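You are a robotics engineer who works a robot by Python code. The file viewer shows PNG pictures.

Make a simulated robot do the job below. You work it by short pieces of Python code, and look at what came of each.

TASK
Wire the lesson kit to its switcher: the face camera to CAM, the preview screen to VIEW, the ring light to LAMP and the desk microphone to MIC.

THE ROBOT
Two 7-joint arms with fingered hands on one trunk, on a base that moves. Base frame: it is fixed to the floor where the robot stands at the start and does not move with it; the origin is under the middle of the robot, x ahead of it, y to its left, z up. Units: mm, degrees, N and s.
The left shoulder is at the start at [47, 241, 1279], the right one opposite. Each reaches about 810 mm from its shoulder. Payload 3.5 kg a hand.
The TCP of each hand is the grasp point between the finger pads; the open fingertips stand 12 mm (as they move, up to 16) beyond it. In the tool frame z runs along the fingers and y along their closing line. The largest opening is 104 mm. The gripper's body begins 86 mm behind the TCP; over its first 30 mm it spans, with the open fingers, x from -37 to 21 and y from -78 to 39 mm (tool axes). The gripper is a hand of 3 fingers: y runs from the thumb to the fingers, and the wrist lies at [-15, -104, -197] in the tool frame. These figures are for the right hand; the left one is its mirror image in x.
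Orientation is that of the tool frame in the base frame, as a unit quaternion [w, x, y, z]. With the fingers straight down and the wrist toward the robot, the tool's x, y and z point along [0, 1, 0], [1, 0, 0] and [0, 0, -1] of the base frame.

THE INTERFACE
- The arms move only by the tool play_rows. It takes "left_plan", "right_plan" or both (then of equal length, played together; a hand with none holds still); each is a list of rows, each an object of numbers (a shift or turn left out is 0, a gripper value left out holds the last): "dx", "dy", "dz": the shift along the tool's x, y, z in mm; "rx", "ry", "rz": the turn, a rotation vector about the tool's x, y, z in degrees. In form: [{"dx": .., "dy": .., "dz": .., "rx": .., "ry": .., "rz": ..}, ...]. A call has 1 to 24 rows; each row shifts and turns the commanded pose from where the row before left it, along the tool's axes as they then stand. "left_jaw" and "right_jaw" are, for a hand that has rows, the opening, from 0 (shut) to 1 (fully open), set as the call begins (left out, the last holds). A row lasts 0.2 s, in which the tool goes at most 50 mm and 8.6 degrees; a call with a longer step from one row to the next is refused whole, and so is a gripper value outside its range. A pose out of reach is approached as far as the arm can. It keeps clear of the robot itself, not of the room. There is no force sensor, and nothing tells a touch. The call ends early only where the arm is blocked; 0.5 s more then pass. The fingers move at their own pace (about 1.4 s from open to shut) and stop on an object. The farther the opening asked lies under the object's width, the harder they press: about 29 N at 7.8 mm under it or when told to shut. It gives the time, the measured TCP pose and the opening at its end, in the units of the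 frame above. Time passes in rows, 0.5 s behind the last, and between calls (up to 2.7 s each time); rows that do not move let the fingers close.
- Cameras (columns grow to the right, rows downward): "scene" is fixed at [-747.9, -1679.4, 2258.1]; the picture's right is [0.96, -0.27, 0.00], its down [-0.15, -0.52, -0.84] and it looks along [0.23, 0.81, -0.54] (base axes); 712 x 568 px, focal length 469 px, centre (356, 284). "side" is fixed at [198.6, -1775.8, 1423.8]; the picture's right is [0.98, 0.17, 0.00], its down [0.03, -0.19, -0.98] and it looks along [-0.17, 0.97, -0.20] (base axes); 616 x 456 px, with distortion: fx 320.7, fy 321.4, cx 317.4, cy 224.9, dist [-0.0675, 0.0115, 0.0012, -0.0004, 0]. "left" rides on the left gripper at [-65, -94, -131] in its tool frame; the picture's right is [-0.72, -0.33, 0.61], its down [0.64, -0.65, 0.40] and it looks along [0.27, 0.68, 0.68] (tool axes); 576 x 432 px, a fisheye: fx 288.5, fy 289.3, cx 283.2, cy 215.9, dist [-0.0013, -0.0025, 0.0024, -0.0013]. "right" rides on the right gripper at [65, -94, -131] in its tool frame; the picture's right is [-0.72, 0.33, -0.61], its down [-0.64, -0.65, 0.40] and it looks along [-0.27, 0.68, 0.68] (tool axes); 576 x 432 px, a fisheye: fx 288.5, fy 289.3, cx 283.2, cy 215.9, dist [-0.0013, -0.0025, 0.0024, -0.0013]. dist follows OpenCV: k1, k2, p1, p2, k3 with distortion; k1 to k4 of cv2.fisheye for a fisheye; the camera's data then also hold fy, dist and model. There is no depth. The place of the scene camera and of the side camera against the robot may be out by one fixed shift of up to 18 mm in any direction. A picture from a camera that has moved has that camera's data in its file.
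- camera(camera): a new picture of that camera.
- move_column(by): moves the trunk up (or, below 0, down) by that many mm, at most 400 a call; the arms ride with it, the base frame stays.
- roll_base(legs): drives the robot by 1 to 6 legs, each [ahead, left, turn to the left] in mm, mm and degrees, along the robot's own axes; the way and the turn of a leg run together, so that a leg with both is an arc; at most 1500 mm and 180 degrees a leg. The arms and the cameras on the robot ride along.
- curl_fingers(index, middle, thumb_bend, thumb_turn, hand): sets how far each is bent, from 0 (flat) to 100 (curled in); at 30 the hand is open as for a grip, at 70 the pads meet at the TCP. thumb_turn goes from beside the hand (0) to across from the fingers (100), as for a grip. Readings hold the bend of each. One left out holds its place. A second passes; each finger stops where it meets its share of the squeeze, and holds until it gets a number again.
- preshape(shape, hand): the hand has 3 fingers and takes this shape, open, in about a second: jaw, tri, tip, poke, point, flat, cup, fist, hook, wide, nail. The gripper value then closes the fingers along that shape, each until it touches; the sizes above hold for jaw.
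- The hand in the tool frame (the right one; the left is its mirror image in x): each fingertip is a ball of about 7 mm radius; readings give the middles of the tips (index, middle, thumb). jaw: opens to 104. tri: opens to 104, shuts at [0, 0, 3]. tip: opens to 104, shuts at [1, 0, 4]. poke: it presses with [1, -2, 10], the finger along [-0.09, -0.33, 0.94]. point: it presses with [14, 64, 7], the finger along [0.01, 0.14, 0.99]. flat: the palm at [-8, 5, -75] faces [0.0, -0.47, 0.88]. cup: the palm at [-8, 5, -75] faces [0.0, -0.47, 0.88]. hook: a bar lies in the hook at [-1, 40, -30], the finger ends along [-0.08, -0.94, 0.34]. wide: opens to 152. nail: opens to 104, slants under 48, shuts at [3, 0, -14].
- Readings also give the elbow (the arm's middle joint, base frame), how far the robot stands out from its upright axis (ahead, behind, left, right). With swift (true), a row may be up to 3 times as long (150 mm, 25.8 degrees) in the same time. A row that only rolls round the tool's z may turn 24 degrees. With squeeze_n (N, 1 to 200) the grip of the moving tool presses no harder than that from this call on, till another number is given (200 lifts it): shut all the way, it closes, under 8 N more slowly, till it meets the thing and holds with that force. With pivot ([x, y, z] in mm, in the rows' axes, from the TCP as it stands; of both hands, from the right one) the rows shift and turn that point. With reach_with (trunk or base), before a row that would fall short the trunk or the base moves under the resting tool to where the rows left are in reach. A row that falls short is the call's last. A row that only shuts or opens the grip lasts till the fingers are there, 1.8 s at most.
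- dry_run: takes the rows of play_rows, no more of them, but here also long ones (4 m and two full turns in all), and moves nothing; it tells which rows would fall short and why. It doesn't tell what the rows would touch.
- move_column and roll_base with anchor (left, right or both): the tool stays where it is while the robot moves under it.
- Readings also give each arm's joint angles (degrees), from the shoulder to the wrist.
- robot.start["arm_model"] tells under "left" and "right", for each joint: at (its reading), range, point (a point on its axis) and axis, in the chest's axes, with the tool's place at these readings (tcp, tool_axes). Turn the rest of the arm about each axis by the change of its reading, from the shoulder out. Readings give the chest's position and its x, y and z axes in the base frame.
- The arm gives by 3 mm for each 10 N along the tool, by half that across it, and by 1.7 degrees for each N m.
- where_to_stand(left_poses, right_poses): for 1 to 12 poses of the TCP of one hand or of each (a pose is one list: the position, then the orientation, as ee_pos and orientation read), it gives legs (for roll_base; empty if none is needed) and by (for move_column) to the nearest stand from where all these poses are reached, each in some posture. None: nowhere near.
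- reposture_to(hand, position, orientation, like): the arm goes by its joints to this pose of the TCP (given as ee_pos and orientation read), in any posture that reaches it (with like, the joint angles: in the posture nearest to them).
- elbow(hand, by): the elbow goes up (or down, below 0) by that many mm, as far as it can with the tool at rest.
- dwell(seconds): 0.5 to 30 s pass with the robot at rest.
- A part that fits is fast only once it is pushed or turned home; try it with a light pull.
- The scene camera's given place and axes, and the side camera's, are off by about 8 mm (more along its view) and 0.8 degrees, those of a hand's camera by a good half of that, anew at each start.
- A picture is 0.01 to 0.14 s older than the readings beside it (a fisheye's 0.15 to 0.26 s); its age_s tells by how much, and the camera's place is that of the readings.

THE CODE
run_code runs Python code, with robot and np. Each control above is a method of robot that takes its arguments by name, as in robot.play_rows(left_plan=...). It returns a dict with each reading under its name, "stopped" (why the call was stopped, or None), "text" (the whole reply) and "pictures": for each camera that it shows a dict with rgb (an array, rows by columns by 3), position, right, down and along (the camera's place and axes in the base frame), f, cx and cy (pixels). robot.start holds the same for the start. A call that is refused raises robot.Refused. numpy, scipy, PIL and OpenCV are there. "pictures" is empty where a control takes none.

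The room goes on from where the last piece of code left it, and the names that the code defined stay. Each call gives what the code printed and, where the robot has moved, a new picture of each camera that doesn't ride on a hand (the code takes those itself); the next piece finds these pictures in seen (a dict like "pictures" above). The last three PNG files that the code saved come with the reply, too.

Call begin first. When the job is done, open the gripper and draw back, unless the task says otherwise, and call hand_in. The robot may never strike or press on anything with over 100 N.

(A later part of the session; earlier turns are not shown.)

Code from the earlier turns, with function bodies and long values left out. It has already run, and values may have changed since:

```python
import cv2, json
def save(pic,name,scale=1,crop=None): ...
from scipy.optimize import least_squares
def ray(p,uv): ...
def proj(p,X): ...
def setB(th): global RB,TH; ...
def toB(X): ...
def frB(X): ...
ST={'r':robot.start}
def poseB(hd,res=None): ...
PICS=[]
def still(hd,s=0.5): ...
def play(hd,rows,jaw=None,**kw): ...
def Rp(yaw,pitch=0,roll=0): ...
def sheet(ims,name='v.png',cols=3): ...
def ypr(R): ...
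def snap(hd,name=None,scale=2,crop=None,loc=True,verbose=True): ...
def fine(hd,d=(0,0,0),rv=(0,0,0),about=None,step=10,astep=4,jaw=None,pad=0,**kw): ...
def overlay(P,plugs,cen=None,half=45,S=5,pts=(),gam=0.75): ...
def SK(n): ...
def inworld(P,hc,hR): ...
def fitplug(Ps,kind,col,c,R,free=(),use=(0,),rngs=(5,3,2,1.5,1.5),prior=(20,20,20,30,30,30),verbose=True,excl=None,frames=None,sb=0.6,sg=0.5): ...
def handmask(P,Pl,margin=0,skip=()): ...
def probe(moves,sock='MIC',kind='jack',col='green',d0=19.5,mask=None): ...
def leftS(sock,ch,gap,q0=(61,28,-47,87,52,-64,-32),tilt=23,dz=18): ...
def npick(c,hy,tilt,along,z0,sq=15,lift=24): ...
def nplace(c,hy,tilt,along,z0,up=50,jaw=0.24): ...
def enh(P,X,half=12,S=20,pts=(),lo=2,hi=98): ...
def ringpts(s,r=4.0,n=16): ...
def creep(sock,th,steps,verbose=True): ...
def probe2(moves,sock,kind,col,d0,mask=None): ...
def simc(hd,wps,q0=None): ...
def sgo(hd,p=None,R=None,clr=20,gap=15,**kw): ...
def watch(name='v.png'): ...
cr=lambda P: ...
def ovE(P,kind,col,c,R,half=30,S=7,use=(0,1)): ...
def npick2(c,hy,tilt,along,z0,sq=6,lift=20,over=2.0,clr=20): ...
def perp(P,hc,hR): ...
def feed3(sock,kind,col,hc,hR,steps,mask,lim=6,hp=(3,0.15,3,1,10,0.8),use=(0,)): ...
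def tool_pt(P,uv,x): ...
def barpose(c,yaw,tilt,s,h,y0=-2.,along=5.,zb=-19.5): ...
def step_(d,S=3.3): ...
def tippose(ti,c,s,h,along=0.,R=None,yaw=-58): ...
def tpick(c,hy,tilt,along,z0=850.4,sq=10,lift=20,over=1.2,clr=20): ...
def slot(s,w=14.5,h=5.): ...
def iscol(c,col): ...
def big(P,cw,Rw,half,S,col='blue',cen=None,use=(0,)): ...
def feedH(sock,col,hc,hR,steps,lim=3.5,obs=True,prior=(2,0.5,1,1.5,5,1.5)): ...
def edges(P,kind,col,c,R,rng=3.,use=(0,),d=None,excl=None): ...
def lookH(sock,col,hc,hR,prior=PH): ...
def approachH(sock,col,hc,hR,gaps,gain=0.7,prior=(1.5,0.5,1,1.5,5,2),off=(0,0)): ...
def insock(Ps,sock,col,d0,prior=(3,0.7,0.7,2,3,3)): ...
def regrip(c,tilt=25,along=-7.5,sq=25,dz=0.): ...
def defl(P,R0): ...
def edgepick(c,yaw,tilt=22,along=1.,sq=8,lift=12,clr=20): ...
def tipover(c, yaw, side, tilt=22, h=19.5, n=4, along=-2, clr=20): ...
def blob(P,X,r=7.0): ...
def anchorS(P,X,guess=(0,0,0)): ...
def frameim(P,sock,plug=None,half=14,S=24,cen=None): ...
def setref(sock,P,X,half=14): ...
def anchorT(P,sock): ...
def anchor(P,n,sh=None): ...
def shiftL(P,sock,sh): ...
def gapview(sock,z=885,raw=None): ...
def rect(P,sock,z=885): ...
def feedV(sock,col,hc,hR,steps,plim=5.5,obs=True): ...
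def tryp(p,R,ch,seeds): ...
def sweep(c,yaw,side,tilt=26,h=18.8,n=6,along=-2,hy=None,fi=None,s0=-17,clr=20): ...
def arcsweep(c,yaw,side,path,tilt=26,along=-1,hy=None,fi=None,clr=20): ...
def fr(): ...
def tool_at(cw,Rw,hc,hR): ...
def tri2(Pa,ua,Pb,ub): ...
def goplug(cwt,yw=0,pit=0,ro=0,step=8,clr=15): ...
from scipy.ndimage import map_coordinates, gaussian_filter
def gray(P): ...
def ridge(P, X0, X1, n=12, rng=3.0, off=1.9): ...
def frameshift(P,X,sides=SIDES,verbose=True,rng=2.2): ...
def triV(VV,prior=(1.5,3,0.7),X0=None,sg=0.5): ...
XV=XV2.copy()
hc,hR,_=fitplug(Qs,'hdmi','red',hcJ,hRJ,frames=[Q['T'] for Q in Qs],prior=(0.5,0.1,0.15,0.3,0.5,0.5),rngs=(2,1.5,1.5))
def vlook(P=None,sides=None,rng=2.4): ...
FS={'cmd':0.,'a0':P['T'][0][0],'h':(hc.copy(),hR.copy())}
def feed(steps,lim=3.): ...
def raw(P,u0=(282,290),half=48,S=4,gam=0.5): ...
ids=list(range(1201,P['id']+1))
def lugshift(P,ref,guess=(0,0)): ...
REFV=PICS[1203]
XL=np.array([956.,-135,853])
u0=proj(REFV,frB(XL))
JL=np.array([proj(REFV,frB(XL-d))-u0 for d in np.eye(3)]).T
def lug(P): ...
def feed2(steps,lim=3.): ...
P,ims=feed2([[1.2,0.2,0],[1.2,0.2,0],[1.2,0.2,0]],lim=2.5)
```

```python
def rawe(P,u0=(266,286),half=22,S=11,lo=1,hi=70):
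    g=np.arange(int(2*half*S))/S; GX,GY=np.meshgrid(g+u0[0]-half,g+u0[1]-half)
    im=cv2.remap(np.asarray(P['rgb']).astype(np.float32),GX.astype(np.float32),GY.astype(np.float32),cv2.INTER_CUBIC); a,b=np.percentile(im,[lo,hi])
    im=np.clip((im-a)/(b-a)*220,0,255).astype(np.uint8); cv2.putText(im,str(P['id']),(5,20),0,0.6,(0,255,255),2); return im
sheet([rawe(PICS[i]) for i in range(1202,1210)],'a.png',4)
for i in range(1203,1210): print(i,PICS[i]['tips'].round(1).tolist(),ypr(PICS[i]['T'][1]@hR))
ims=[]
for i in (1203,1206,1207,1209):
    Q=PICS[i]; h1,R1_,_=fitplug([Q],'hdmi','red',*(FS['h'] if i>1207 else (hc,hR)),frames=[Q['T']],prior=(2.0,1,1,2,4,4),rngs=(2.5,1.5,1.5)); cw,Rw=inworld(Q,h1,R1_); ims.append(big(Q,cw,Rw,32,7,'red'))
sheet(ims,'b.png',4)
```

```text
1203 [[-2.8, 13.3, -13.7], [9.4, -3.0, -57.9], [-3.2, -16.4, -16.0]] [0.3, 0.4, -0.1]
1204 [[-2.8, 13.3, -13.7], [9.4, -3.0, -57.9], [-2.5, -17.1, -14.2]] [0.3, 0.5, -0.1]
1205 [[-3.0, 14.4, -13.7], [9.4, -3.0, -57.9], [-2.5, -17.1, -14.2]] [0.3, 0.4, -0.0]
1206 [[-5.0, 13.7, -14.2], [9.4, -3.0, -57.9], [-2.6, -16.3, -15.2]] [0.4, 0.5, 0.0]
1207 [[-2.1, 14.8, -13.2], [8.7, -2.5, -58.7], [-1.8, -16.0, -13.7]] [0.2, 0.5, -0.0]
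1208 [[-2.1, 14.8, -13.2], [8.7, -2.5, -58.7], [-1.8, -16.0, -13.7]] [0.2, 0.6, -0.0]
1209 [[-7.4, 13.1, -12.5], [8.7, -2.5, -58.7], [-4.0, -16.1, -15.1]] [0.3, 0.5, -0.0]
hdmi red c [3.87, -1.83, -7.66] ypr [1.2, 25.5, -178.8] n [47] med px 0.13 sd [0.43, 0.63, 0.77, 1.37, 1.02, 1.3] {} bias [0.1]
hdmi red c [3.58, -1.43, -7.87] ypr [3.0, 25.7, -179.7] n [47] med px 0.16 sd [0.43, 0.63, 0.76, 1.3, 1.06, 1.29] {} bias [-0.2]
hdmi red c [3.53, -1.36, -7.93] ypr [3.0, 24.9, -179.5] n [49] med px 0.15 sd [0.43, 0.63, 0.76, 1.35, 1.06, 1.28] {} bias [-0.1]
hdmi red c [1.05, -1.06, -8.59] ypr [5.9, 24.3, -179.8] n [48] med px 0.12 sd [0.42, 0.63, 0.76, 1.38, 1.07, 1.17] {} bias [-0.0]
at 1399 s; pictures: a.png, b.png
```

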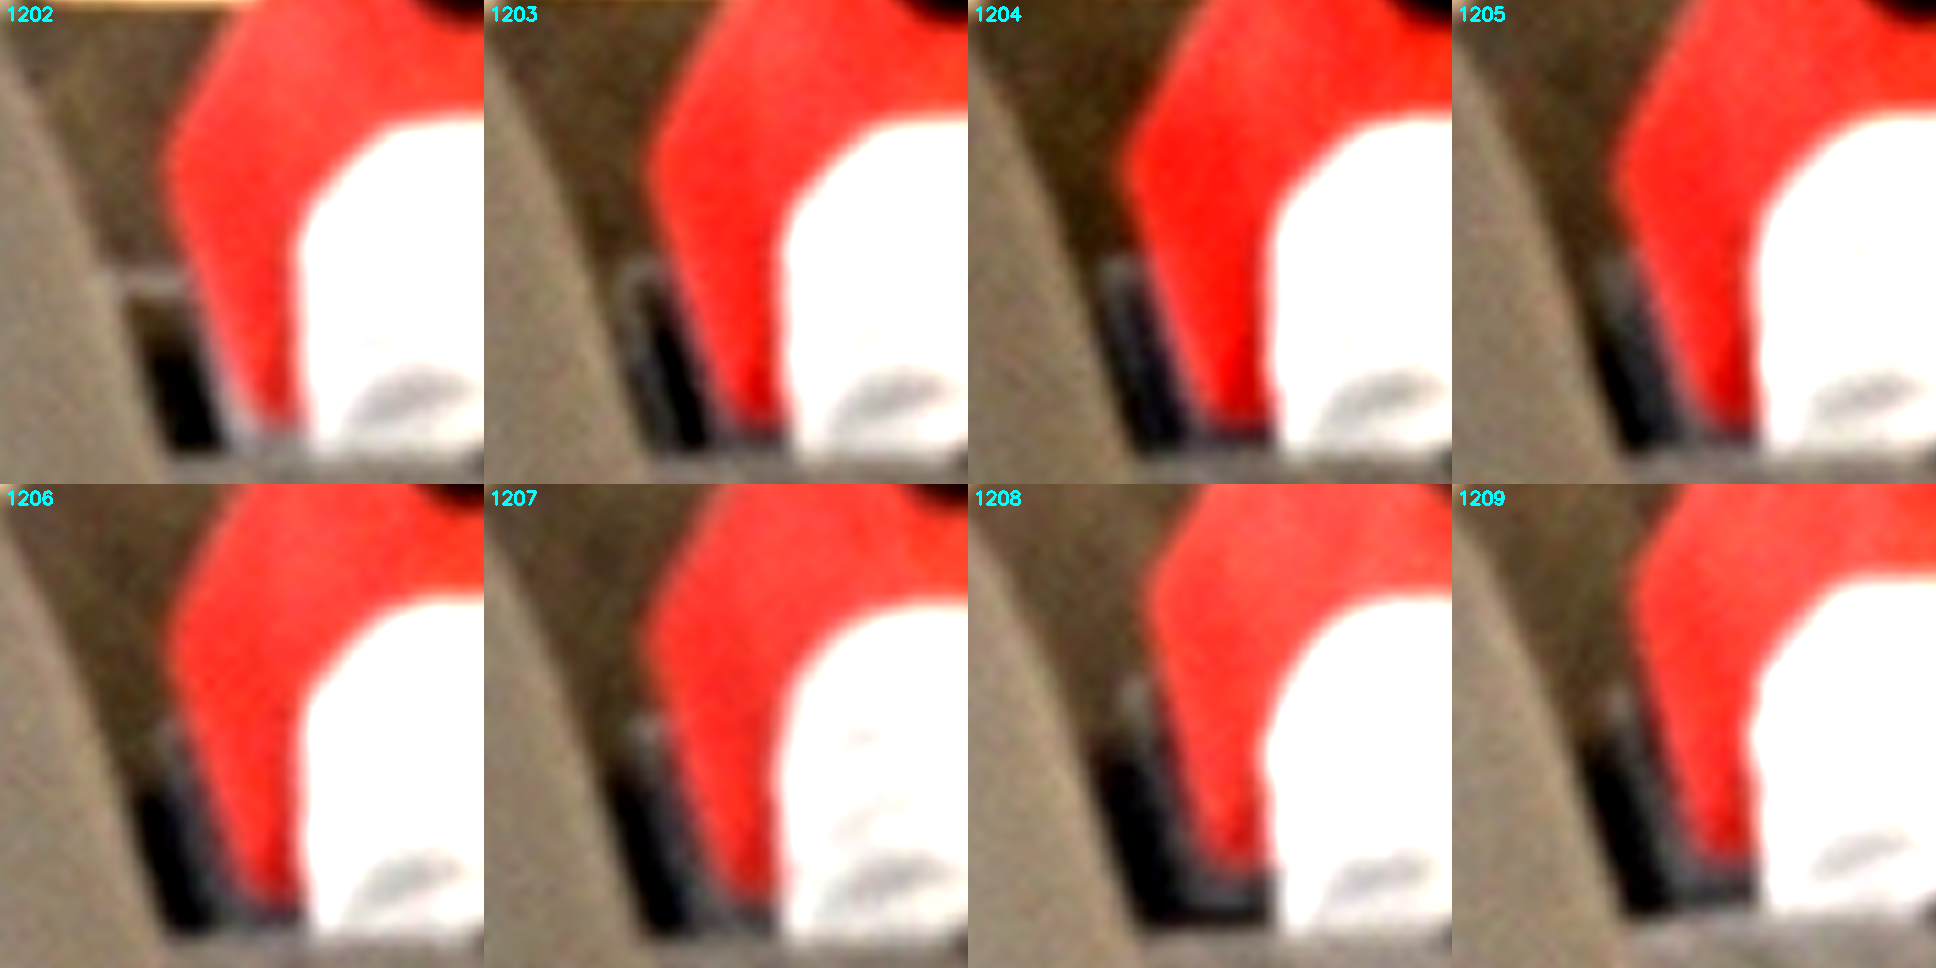

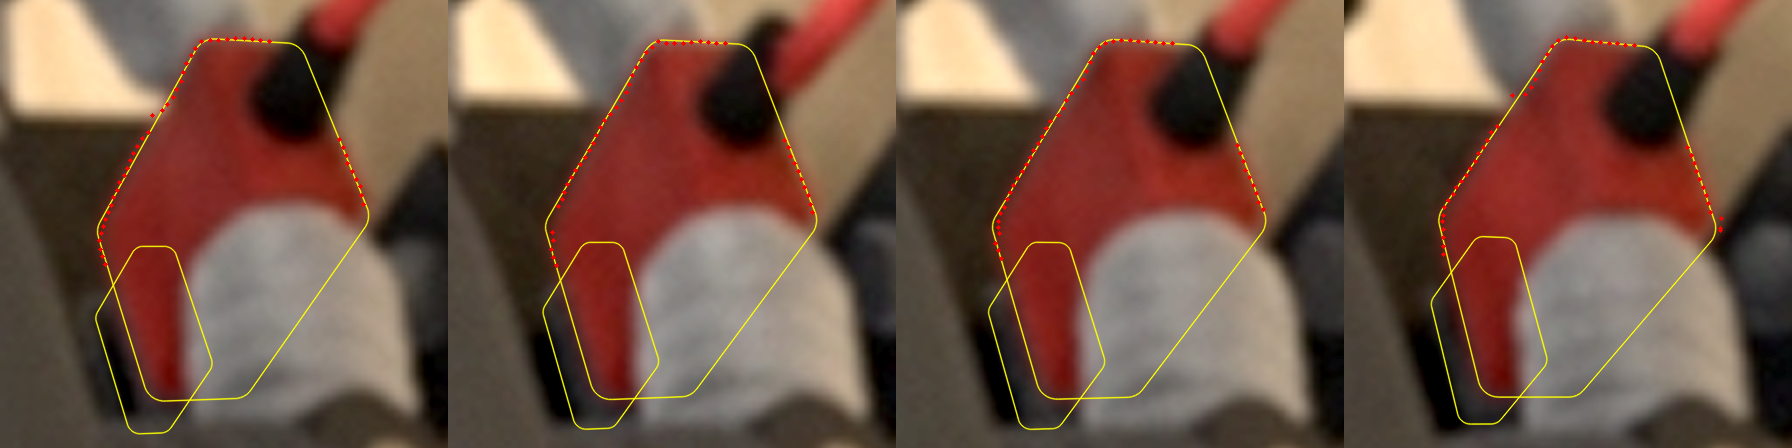

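```python
def mk_lug(ref,dp):
    u0=np.array([282-48,290-48.]); pts=[]
    for (a,b) in (((443,145),(517,303)),((517,303),(462,372)),((443,145),(405,195))):
        a=np.array(a)/6+u0; b=np.array(b)/6+u0; t=(b-a)/np.linalg.norm(b-a); n=np.array([-t[1],t[0]])
        for s in np.linspace(0,1,25):
            for k in np.linspace(-2.5,2.5,11): pts.append(a+(b-a)*s+n*k)
    pts=np.array(pts); v0=map_coordinates(gray(ref),[pts[:,1],pts[:,0]],order=1); o=toB(ref['position']); D=np.array([RB.T@ray(ref,u) for u in pts])
    return o+D*((853.-o[2])/D[:,2])[:,None]+dp,(v0-v0.mean())/v0.std()
LUGX,LUGV=mk_lug(REFV,np.array([0.34,-0.03,0.64]))
def lugfix(P):
    G1=gray(P); pts=proj(P,frB(LUGX))
    def f(x):
        v=map_coordinates(G1,[pts[:,1]+x[1],pts[:,0]+x[0]],order=1); return (v-v.mean())/v.std()-LUGV
    best=min(((np.sum(f((x,y))**2),x,y) for x in np.arange(-5,6) for y in np.arange(-5,6))); s=least_squares(f,best[1:])
    X=LUGX.mean(0); u=proj(P,frB(X)); D=np.linalg.norm(frB(X)-P['position']); return RB.T@((ray(P,u)-ray(P,u+s.x))*D),float(np.mean(s.fun**2))
def state(P,upd_=True):
    P['ex']=None; h1,R1_,_=fitplug([P],'hdmi','red',*FS['h'],frames=[P['T']],prior=(1.5,0.4,0.6,1.5,3,3),rngs=(2.5,1.5,1.5),verbose=False)
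    if upd_: FS['h']=(h1,R1_)
    dp,r=lugfix(P); cw,Rw=inworld(P,h1,R1_); tip=cw+Rw[:,0]*23.75-XV+dp
    print(P['id'],'tcp',(P['T'][0]+dp-XV).round(1).tolist(),'dp',dp.round(1).tolist(),round(r,2),'TIP',tip.round(1).tolist(),'ypr',ypr(Rw),'dh',((h1-hc)@hR).round(1).tolist(),'w',ST['r']['left_width'],P['tips'][[0,2],0].tolist())
    return tip,cw+dp,Rw
hkeep=FS['h']; FS['h']=(hc.copy(),hR.copy())
for i in range(1201,1210): tip,cw,Rw=state(PICS[i])
off=poseB('left')[0]-P['T'][0]
fine('left',[0,0,0],[0,0,3.0],about=XV+off,step=1.,astep=1,pad=2); P=snap('left',verbose=False); tip,cw,Rw=state(P)
sheet([raw(P,S=5),rawe(P)],'a.png',2)
```

```text
1201 tcp [-27.2, -1.3, -8.9] dp [0.4, 0.1, 0.4] 0.03 TIP [-3.1, 0.1, 0.3] ypr [-1.2, 1.3, -0.2] dh [0.3, 0.1, 0.1] w 12.5 [-2.8, -2.3]
1202 tcp [-24.7, -1.5, -9.6] dp [-0.1, 0.1, -0.2] 0.03 TIP [-0.9, 0.6, -1.1] ypr [0.1, 0.2, -0.1] dh [0.2, 0.2, -0.3] w 12.5 [-2.8, -3.2]
1203 tcp [-22.6, -2.3, -8.9] dp [0.4, -0.1, 0.6] 0.0 TIP [1.3, -0.4, -0.2] ypr [-0.1, 0.6, 0.1] dh [0.2, 0.2, -0.2] w 12.5 [-2.8, -3.2]
1204 tcp [-22.3, -1.9, -8.4] dp [0.2, -0.1, 0.3] 0.0 TIP [1.7, -0.1, 0.7] ypr [-0.5, 1.6, -0.4] dh [0.3, 0.2, -0.1] w 12.5 [-2.8, -2.5]
1205 tcp [-21.6, -2.0, -7.6] dp [0.5, -0.2, 0.8] 0.01 TIP [2.4, 0.2, 0.9] ypr [0.1, 0.2, -0.7] dh [0.3, 0.3, -0.2] w 12.5 [-3.0, -2.5]
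1206 tcp [-21.1, -0.9, -6.9] dp [-0.4, -1.5, 0.8] 0.02 TIP [2.3, 0.2, 1.8] ypr [-1.8, 0.2, -0.1] dh [-0.3, -0.0, -0.0] w 12.5 [-5.0, -2.6]
1207 tcp [-20.0, -1.6, -8.0] dp [0.3, -0.0, 0.4] 0.02 TIP [3.2, -0.8, 1.1] ypr [-2.3, 1.1, 0.2] dh [-0.5, -0.1, 0.1] w 12.5 [-2.1, -1.8]
1208 tcp [-17.9, 0.1, -7.8] dp [1.3, 1.6, 0.1] 0.05 TIP [3.6, -0.4, 1.0] ypr [-4.9, 1.7, 0.7] dh [-2.1, -0.3, -0.6] w 12.5 [-2.1, -1.8]
1209 tcp [-17.5, -1.0, -8.0] dp [0.4, -0.4, 0.9] 0.05 TIP [3.3, -1.6, 0.8] ypr [-4.6, 1.7, 1.2] dh [-2.8, -0.5, -0.5] w 12.5 [-7.4, -4.0]
1210 tcp [-16.4, -1.9, -8.3] dp [0.9, -0.1, 1.1] 0.03 TIP [4.2, -1.3, 0.8] ypr [-1.0, 1.9, 1.4] dh [-3.1, -0.6, -0.4] w 12.9 [-6.9, -3.8]
at 1400 s; pictures: scene, side, a.png
```

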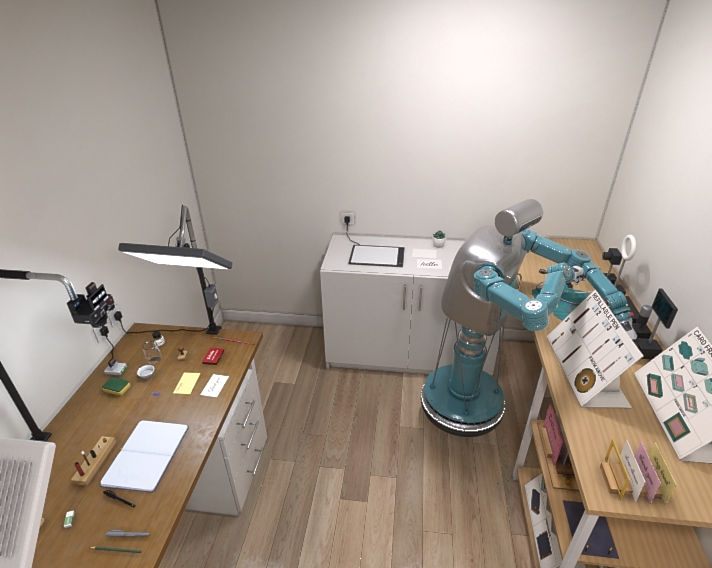

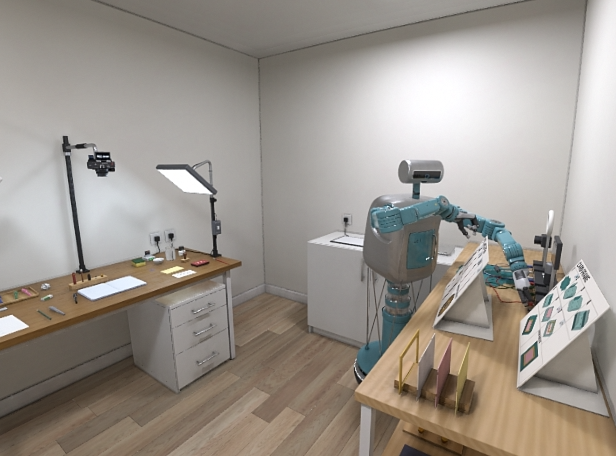

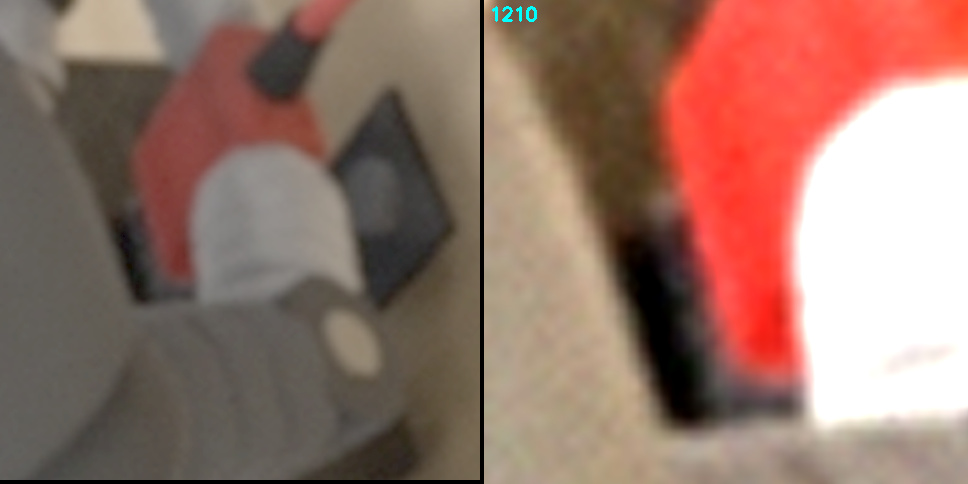

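```python
ims=[]
for s in ([1.0,0.3,0],[1.0,0.3,0]):
    res=fine('left',s,step=1.,pad=2); P=snap('left',verbose=False); tip,cw,Rw=state(P); ims+=[raw(P,S=5)]
    if res['stopped']: print(res['stopped']); break
sheet(ims+[rawe(P)],'a.png',3); save(P,'b.png',2)
```

```text
1211 tcp [-16.2, -1.8, -8.5] dp [1.0, 0.0, 1.1] 0.03 TIP [4.3, -0.8, 0.7] ypr [-0.1, 2.5, 1.6] dh [-3.1, -0.6, -0.5] w 12.9 [-6.9, -5.0]
1212 tcp [-15.6, -1.9, -7.8] dp [-1.0, -2.2, 0.5] 0.02 TIP [4.3, -0.6, 0.9] ypr [0.8, 2.6, 1.1] dh [-3.7, -0.5, -0.9] w 12.8 [-12.4, -6.3]
at 1402 s; pictures: scene, side, a.png, b.png
```

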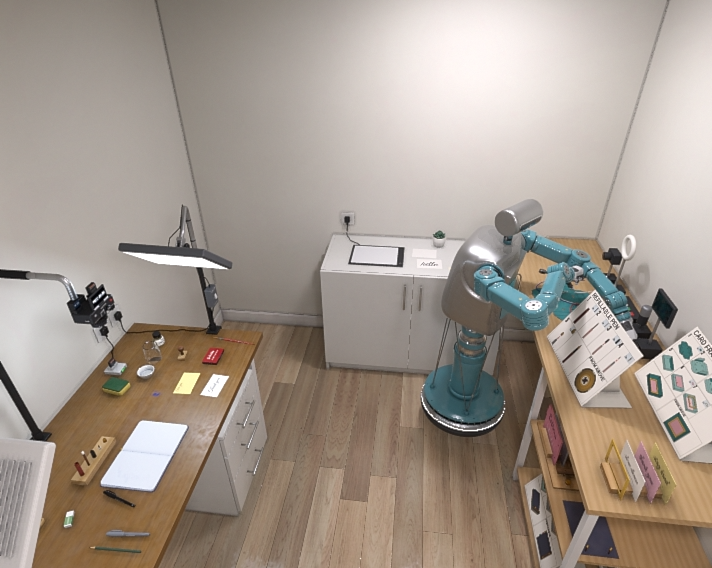

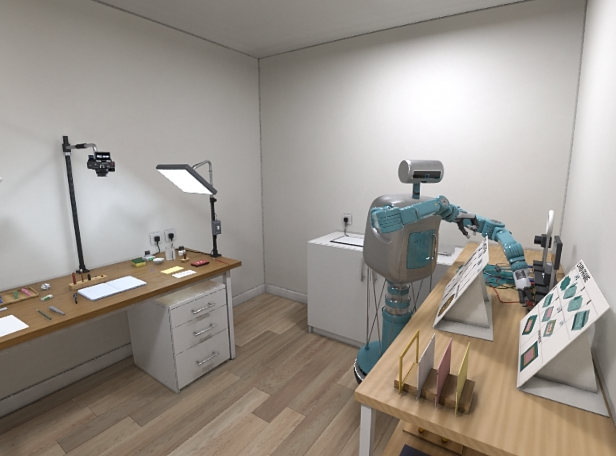

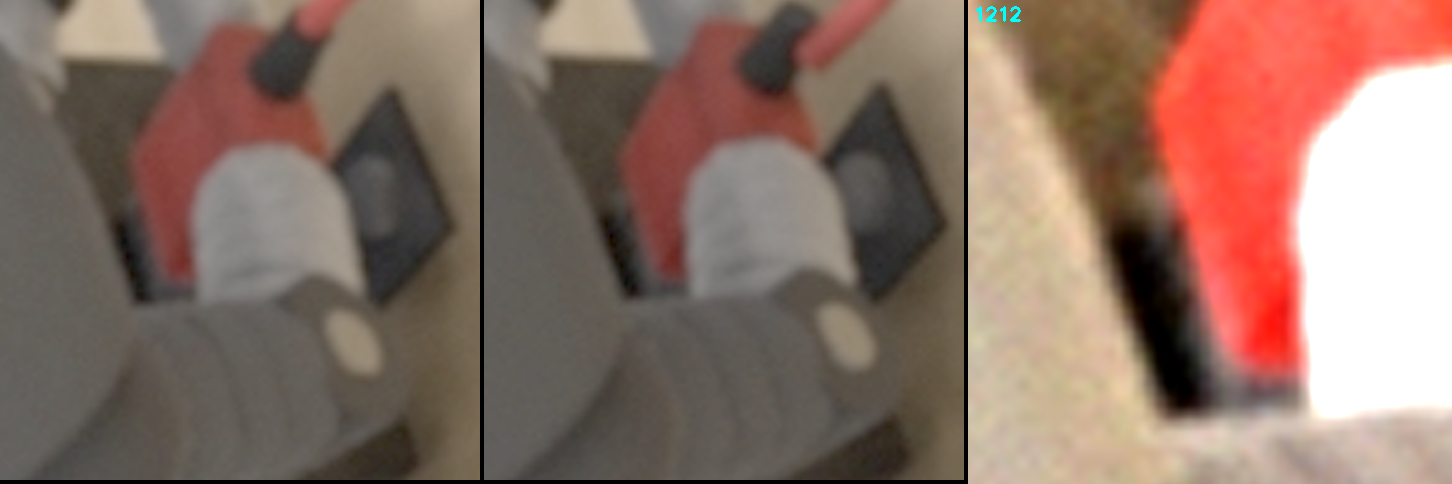

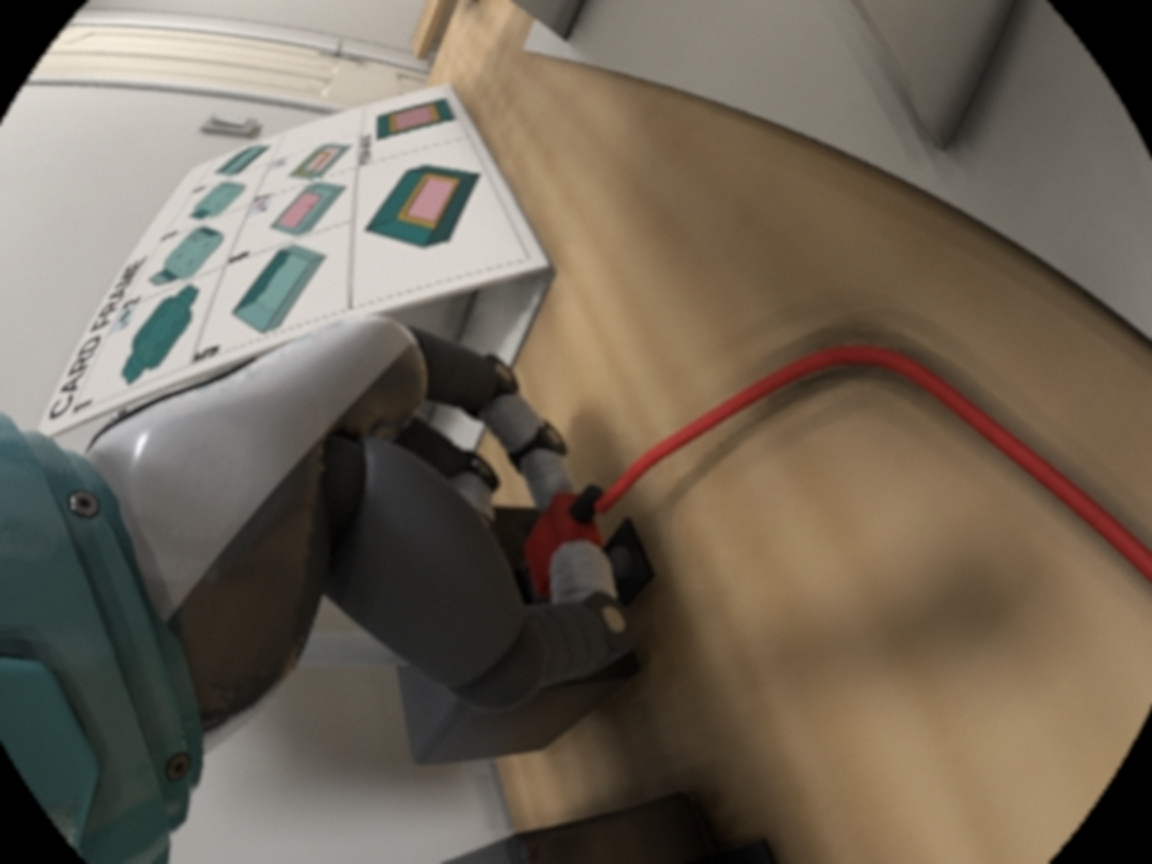

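```python
ims=[]
for s in ([-1.3,-0.2,0],[-1.3,-0.2,0]):
    res=fine('left',s,step=1.,pad=2); P=snap('left',verbose=False); tip,cw,Rw=state(P); ims+=[raw(P,u0=(282,270),half=60,S=4)]
    if tip[0]<3.6: break
sheet(ims+[rawe(P)],'a.png',3); fr()
```

```text
1213 tcp [-16.6, -3.4, -8.2] dp [1.0, 0.8, 0.5] 0.05 TIP [4.7, -0.1, 0.4] ypr [4.4, 1.9, -0.7] dh [-2.3, -0.2, -0.8] w 12.8 [-3.7, -6.0]
1214 tcp [-18.3, -1.9, -7.9] dp [1.2, 0.4, 1.1] 0.04 TIP [3.3, 1.0, 1.1] ypr [3.7, 1.6, -0.8] dh [-2.0, -0.3, -0.2] w 13.3 [-3.7, -5.7]
[[-3.7, 13.5, -13.2], [8.7, -2.5, -58.7], [-5.7, -16.2, -15.8]] [73.0, 100.0, 50.0, 100.0] nail 13.3
at 1405 s; pictures: scene, side, a.png
```

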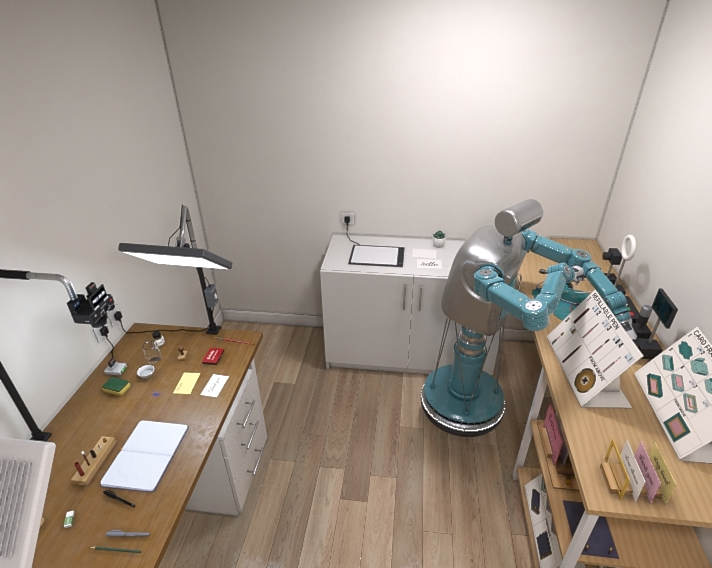

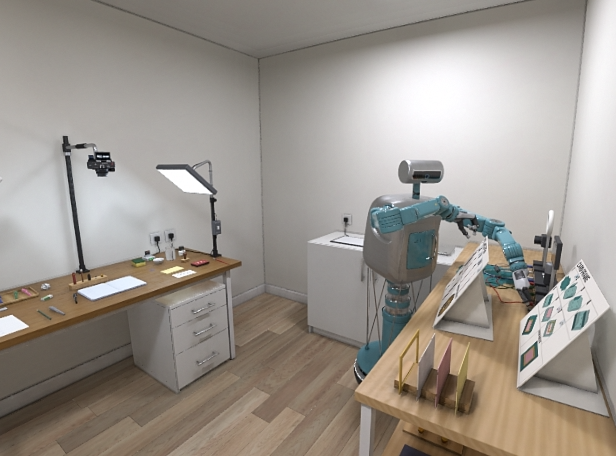

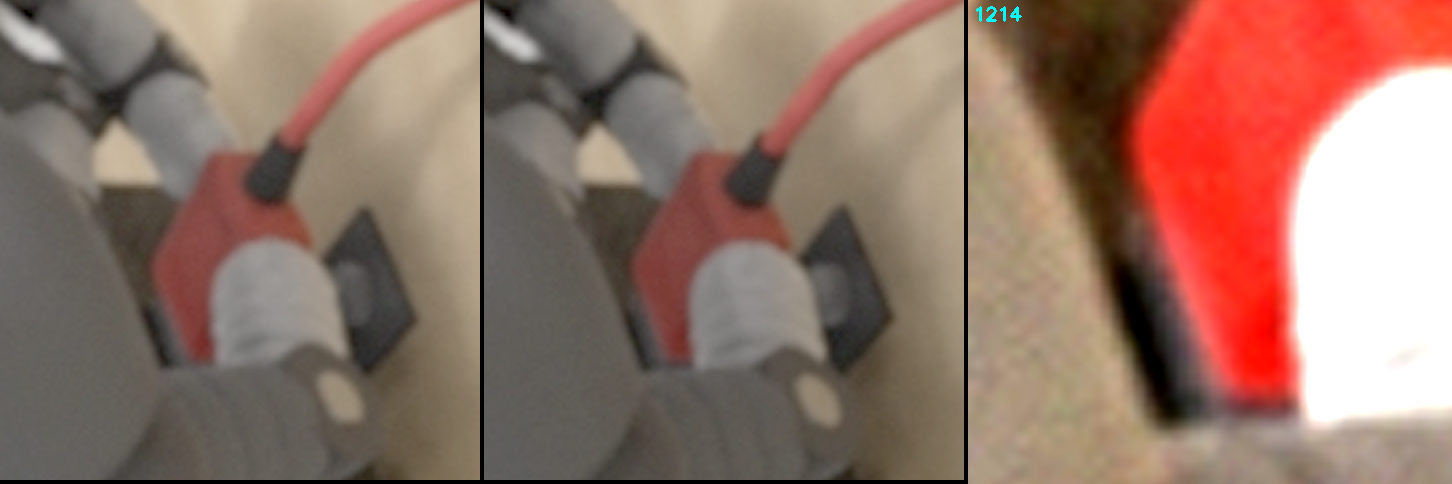

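```python
def depth(tip):
    los=np.array([0.77,-0.49,-0.42]); lam=-((tip[1]-0.)*los[1]+(tip[2]-0.4)*los[2])/(los[1]**2+los[2]**2); return round(float(tip[0]+0.7*lam*los[0]),1)
off=poseB('left')[0]-P['T'][0]; ims=[]
fine('left',[0.8,0,0],[0,0,-2.5],about=XV+off,step=1.,astep=1,pad=2); P=snap('left',verbose=False); tip,cw,Rw=state(P); print(depth(tip)); ims+=[raw(P,u0=(282,270),half=60,S=4)]
fine('left',[0.8,0,0],step=1.,pad=2); P=snap('left',verbose=False); tip,cw,Rw=state(P); print(depth(tip)); ims+=[raw(P,u0=(282,270),half=60,S=4)]
sheet(ims+[rawe(P)],'a.png',3); fr()
```

```text
1215 tcp [-18.5, -1.2, -8.0] dp [0.8, -0.2, 1.0] 0.03 TIP [3.0, 0.7, 1.3] ypr [1.2, 2.2, -1.5] dh [-2.2, -0.4, -0.3] w 13.4 [-3.7, -5.7]
4.0
1216 tcp [-18.4, -1.2, -8.1] dp [0.4, 0.3, 0.3] 0.03 TIP [3.1, 0.5, 1.3] ypr [0.7, 2.5, -1.5] dh [-2.1, -0.3, -0.2] w 13.3 [-3.7, -5.7]
3.9
[[-3.7, 13.5, -13.2], [8.7, -2.5, -58.7], [-5.7, -16.2, -15.8]] [73.0, 100.0, 50.0, 100.0] nail 13.3
at 1407 s; pictures: scene, side, a.png
```

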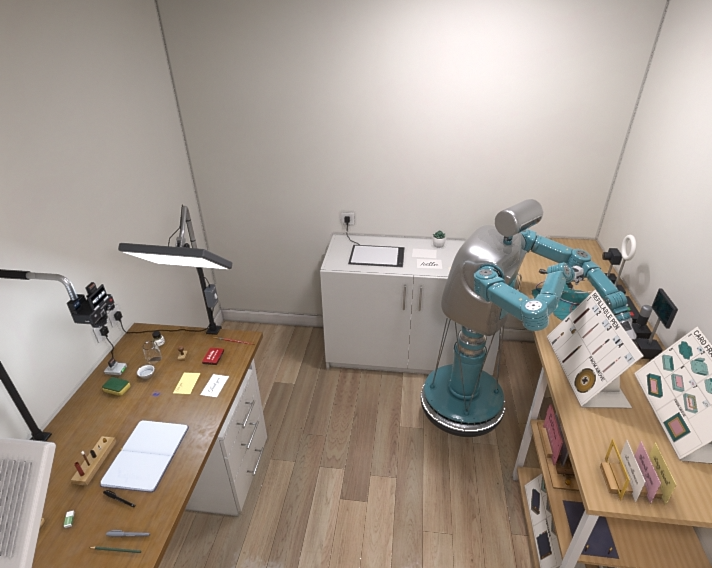

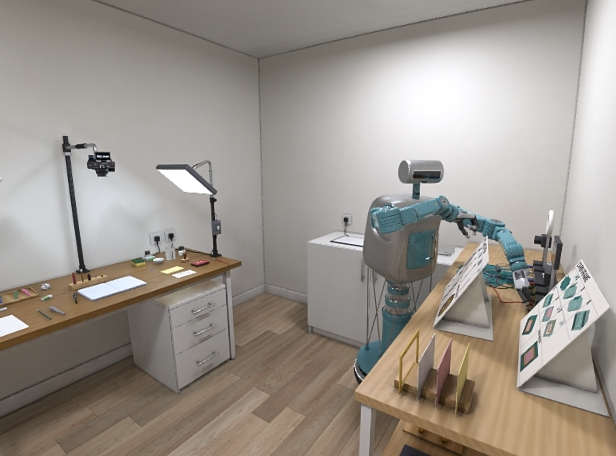

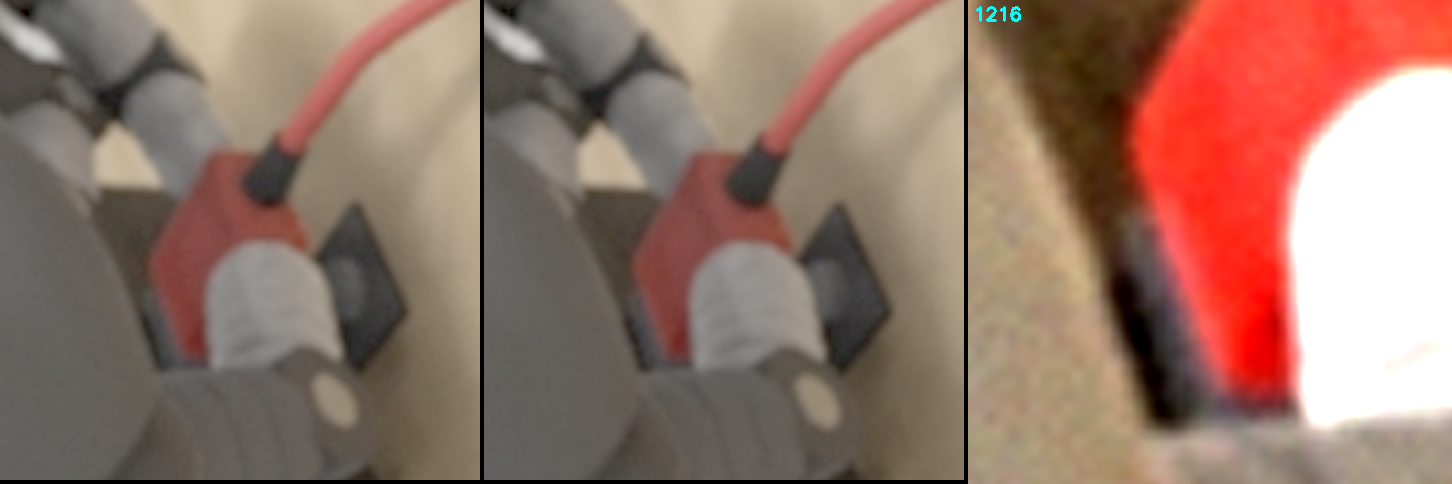

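```python
ims=[]
for i,s in ((873,'OUT'),(874,'OUT'),(875,'OUT'),(876,'OUT'),(877,'OUT'),(878,'OUT'),(879,'OUT'),(783,'CAM'),(784,'CAM'),(785,'CAM'),(786,'CAM'),(787,'CAM')):
    Q=PICS[i]; ex=Q.get('ex'); 
    try:
        c_,R_,_=fitplug([Q],'hdmi','blue',SK(s)+[4.5-23.75,0,-0.5],Rp(0,3,0),prior=(3,0.5,1,2,6,4),rngs=(3,2,1.5),verbose=False)
        print(i,Q['hand'],s,(Q['T'][0]-SK(s)).round(1).tolist(),round(float(Q['tips'][0][1]-Q['tips'][2][1]),1),'tip',(c_+R_[:,0]*23.75-SK(s)).round(1).tolist(),ypr(R_))
        im=overlay(Q,[('hdmi',c_,R_)],half=40,S=4,gam=0.55); cv2.putText(im,str(i),(5,20),0,0.6,(0,255,255),2); ims.append(im)
    except Exception as ex_: print(i,ex_)
sheet(ims,'a.png',6)
```

```text
873 left OUT [-16.1, -1.2, -6.6] 30.7 tip [4.6, 0.4, 1.2] [1.5, 2.2, -2.3]
874 left OUT [-14.9, -1.0, -6.7] 29.4 tip [5.8, -0.1, -0.0] [-0.1, 0.3, -2.6]
875 right OUT [-86.7, -139.2, 64.5] 29.2 tip [3.6, -1.9, -4.7] [-3.7, -6.7, -0.2]
876 left OUT [-53.4, 1.4, 24.7] 42.9 tip [6.0, -0.3, 2.4] [-1.0, 7.2, 0.6]
877 right OUT [-86.1, -138.8, 64.0] 29.2 tip [4.3, -0.6, -1.7] [-1.1, -1.4, 0.3]
878 left OUT [-32.9, -0.9, 22.4] 42.9 tip [6.9, -1.2, -0.1] [-4.0, 3.8, -1.0]
879 left OUT [-26.9, -1.0, 11.1] 42.9 tip [6.6, -1.4, -0.1] [-4.2, 3.8, -1.4]
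783 left CAM [-40.2, 2.7, 30.1] 44.1 tip [5.6, 0.2, -0.4] [0.8, -1.1, -0.7]
784 right CAM [-82.8, -123.6, 79.3] 29.2 tip [5.2, 0.1, 1.3] [-0.9, 2.5, 0.1]
785 left CAM [-32.3, -1.3, 24.4] 44.1 tip [5.6, 0.4, -0.2] [1.2, -0.7, 0.8]
786 left CAM [-28.6, -0.2, 12.4] 44.1 tip [5.5, 0.2, 0.4] [0.9, 0.4, -0.4]
787 left CAM [-28.6, -0.2, 12.4] 44.1 tip [5.4, -0.1, 0.3] [0.1, 0.1, -0.4]
at 1407 s; pictures: a.png
```

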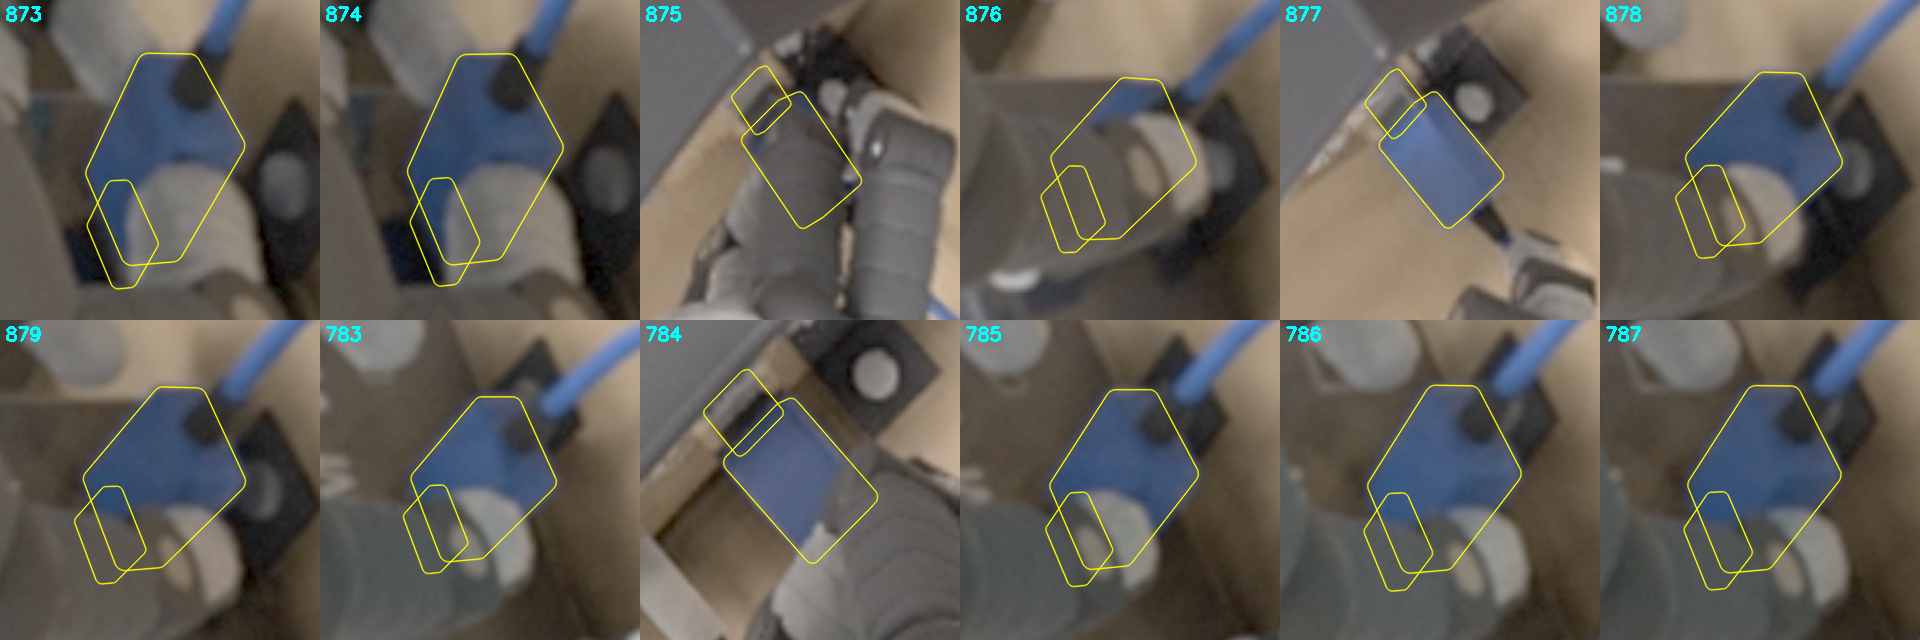

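```python
ims=[]
for s in ([1.3,0.1,0.6],[1.2,0.2,0.3],[1.0,0.1,0]):
    res=fine('left',s,step=1.,pad=2); P=snap('left',verbose=False); tip,cw,Rw=state(P); print('   depth',depth(tip)); ims+=[raw(P,u0=(282,270),half=60,S=4)]
    if res['stopped'] or P['tips'][0][0]<-9.5 or depth(tip)>5.5: break
sheet(ims+[rawe(P)],'a.png',4); fr()
```

```text
1217 tcp [-17.0, -2.3, -8.2] dp [-0.2, -0.7, 0.4] 0.04 TIP [4.4, 0.0, 0.7] ypr [2.1, 1.4, -1.4] dh [-2.3, -0.3, -0.4] w 13.3 [-3.7, -5.7]
   depth 4.6
1218 tcp [-16.9, -2.1, -8.1] dp [-0.2, -0.7, 0.3] 0.03 TIP [4.5, 0.1, 0.6] ypr [2.0, 0.7, -1.1] dh [-2.3, -0.5, -0.2] w 13.4 [-3.7, -4.1]
   depth 4.7
1219 tcp [-16.3, -1.8, -7.2] dp [0.2, -0.5, 0.6] 0.05 TIP [4.4, 0.3, 1.1] ypr [2.4, -0.3, -0.5] dh [-2.9, -0.6, -0.3] w 13.5 [-3.3, -3.6]
   depth 5.0
[[-3.3, 13.9, -13.7], [8.7, -2.5, -58.7], [-3.6, -14.8, -14.8]] [73.0, 100.0, 50.0, 100.0] nail 13.5
at 1409 s; pictures: scene, side, a.png
```

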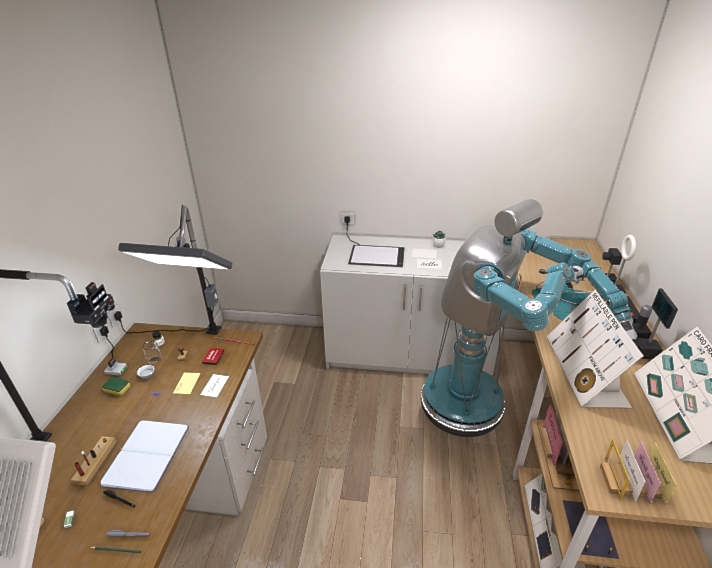

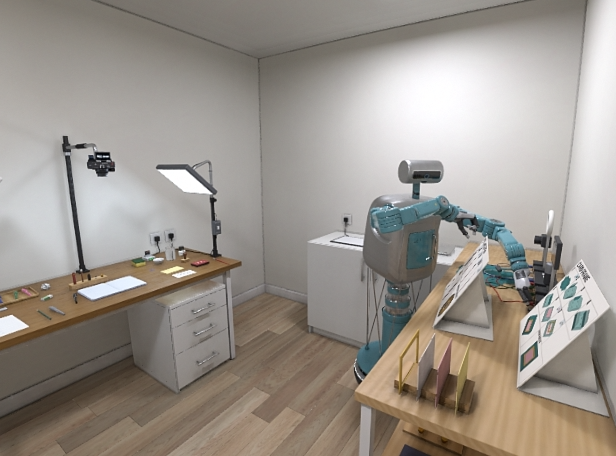

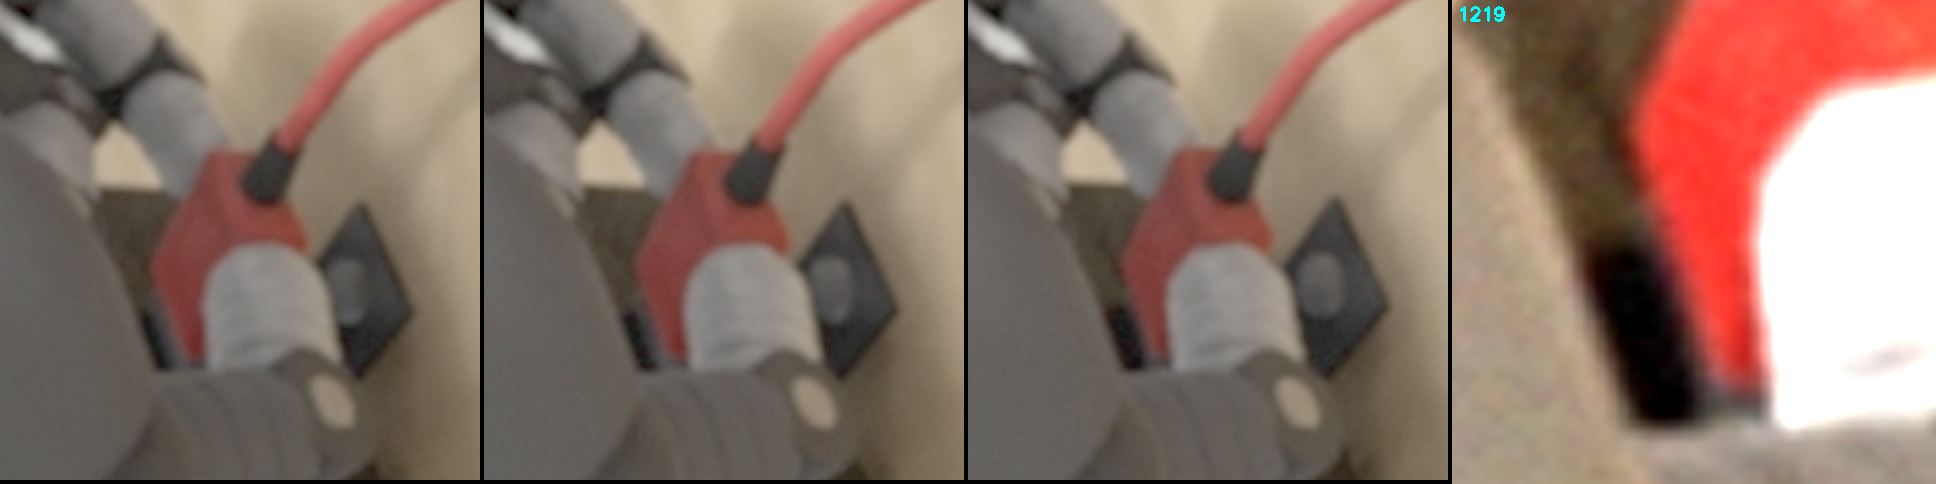

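```python
fine('left',[-0.6,0,0],step=1.,pad=1)
play('left',[{}],jaw=0.28); still('left'); fr(); P=snap('left',verbose=False); tip,cw,Rw=state(P); print('   depth',depth(tip))
sheet([raw(P,u0=(282,270),half=60,S=5),big(P,*inworld(P,*FS['h']),40,7,'red')],'a.png',2)
```

```text
[[-2.3, 22.0, -13.4], [8.8, -3.8, -46.5], [-2.2, -22.1, -15.8]] [70.0, 93.0, 50.0, 100.0] nail 29.0
1220 tcp [-12.1, -0.2, -7.2] dp [-0.3, -0.7, 0.2] 0.07 TIP [8.8, 2.1, 1.4] ypr [3.0, 0.1, -0.8] dh [-2.8, -0.7, -0.1] w 29.0 [-2.3, -2.2]
   depth 10.6
at 1412 s; pictures: scene, side, a.png
```

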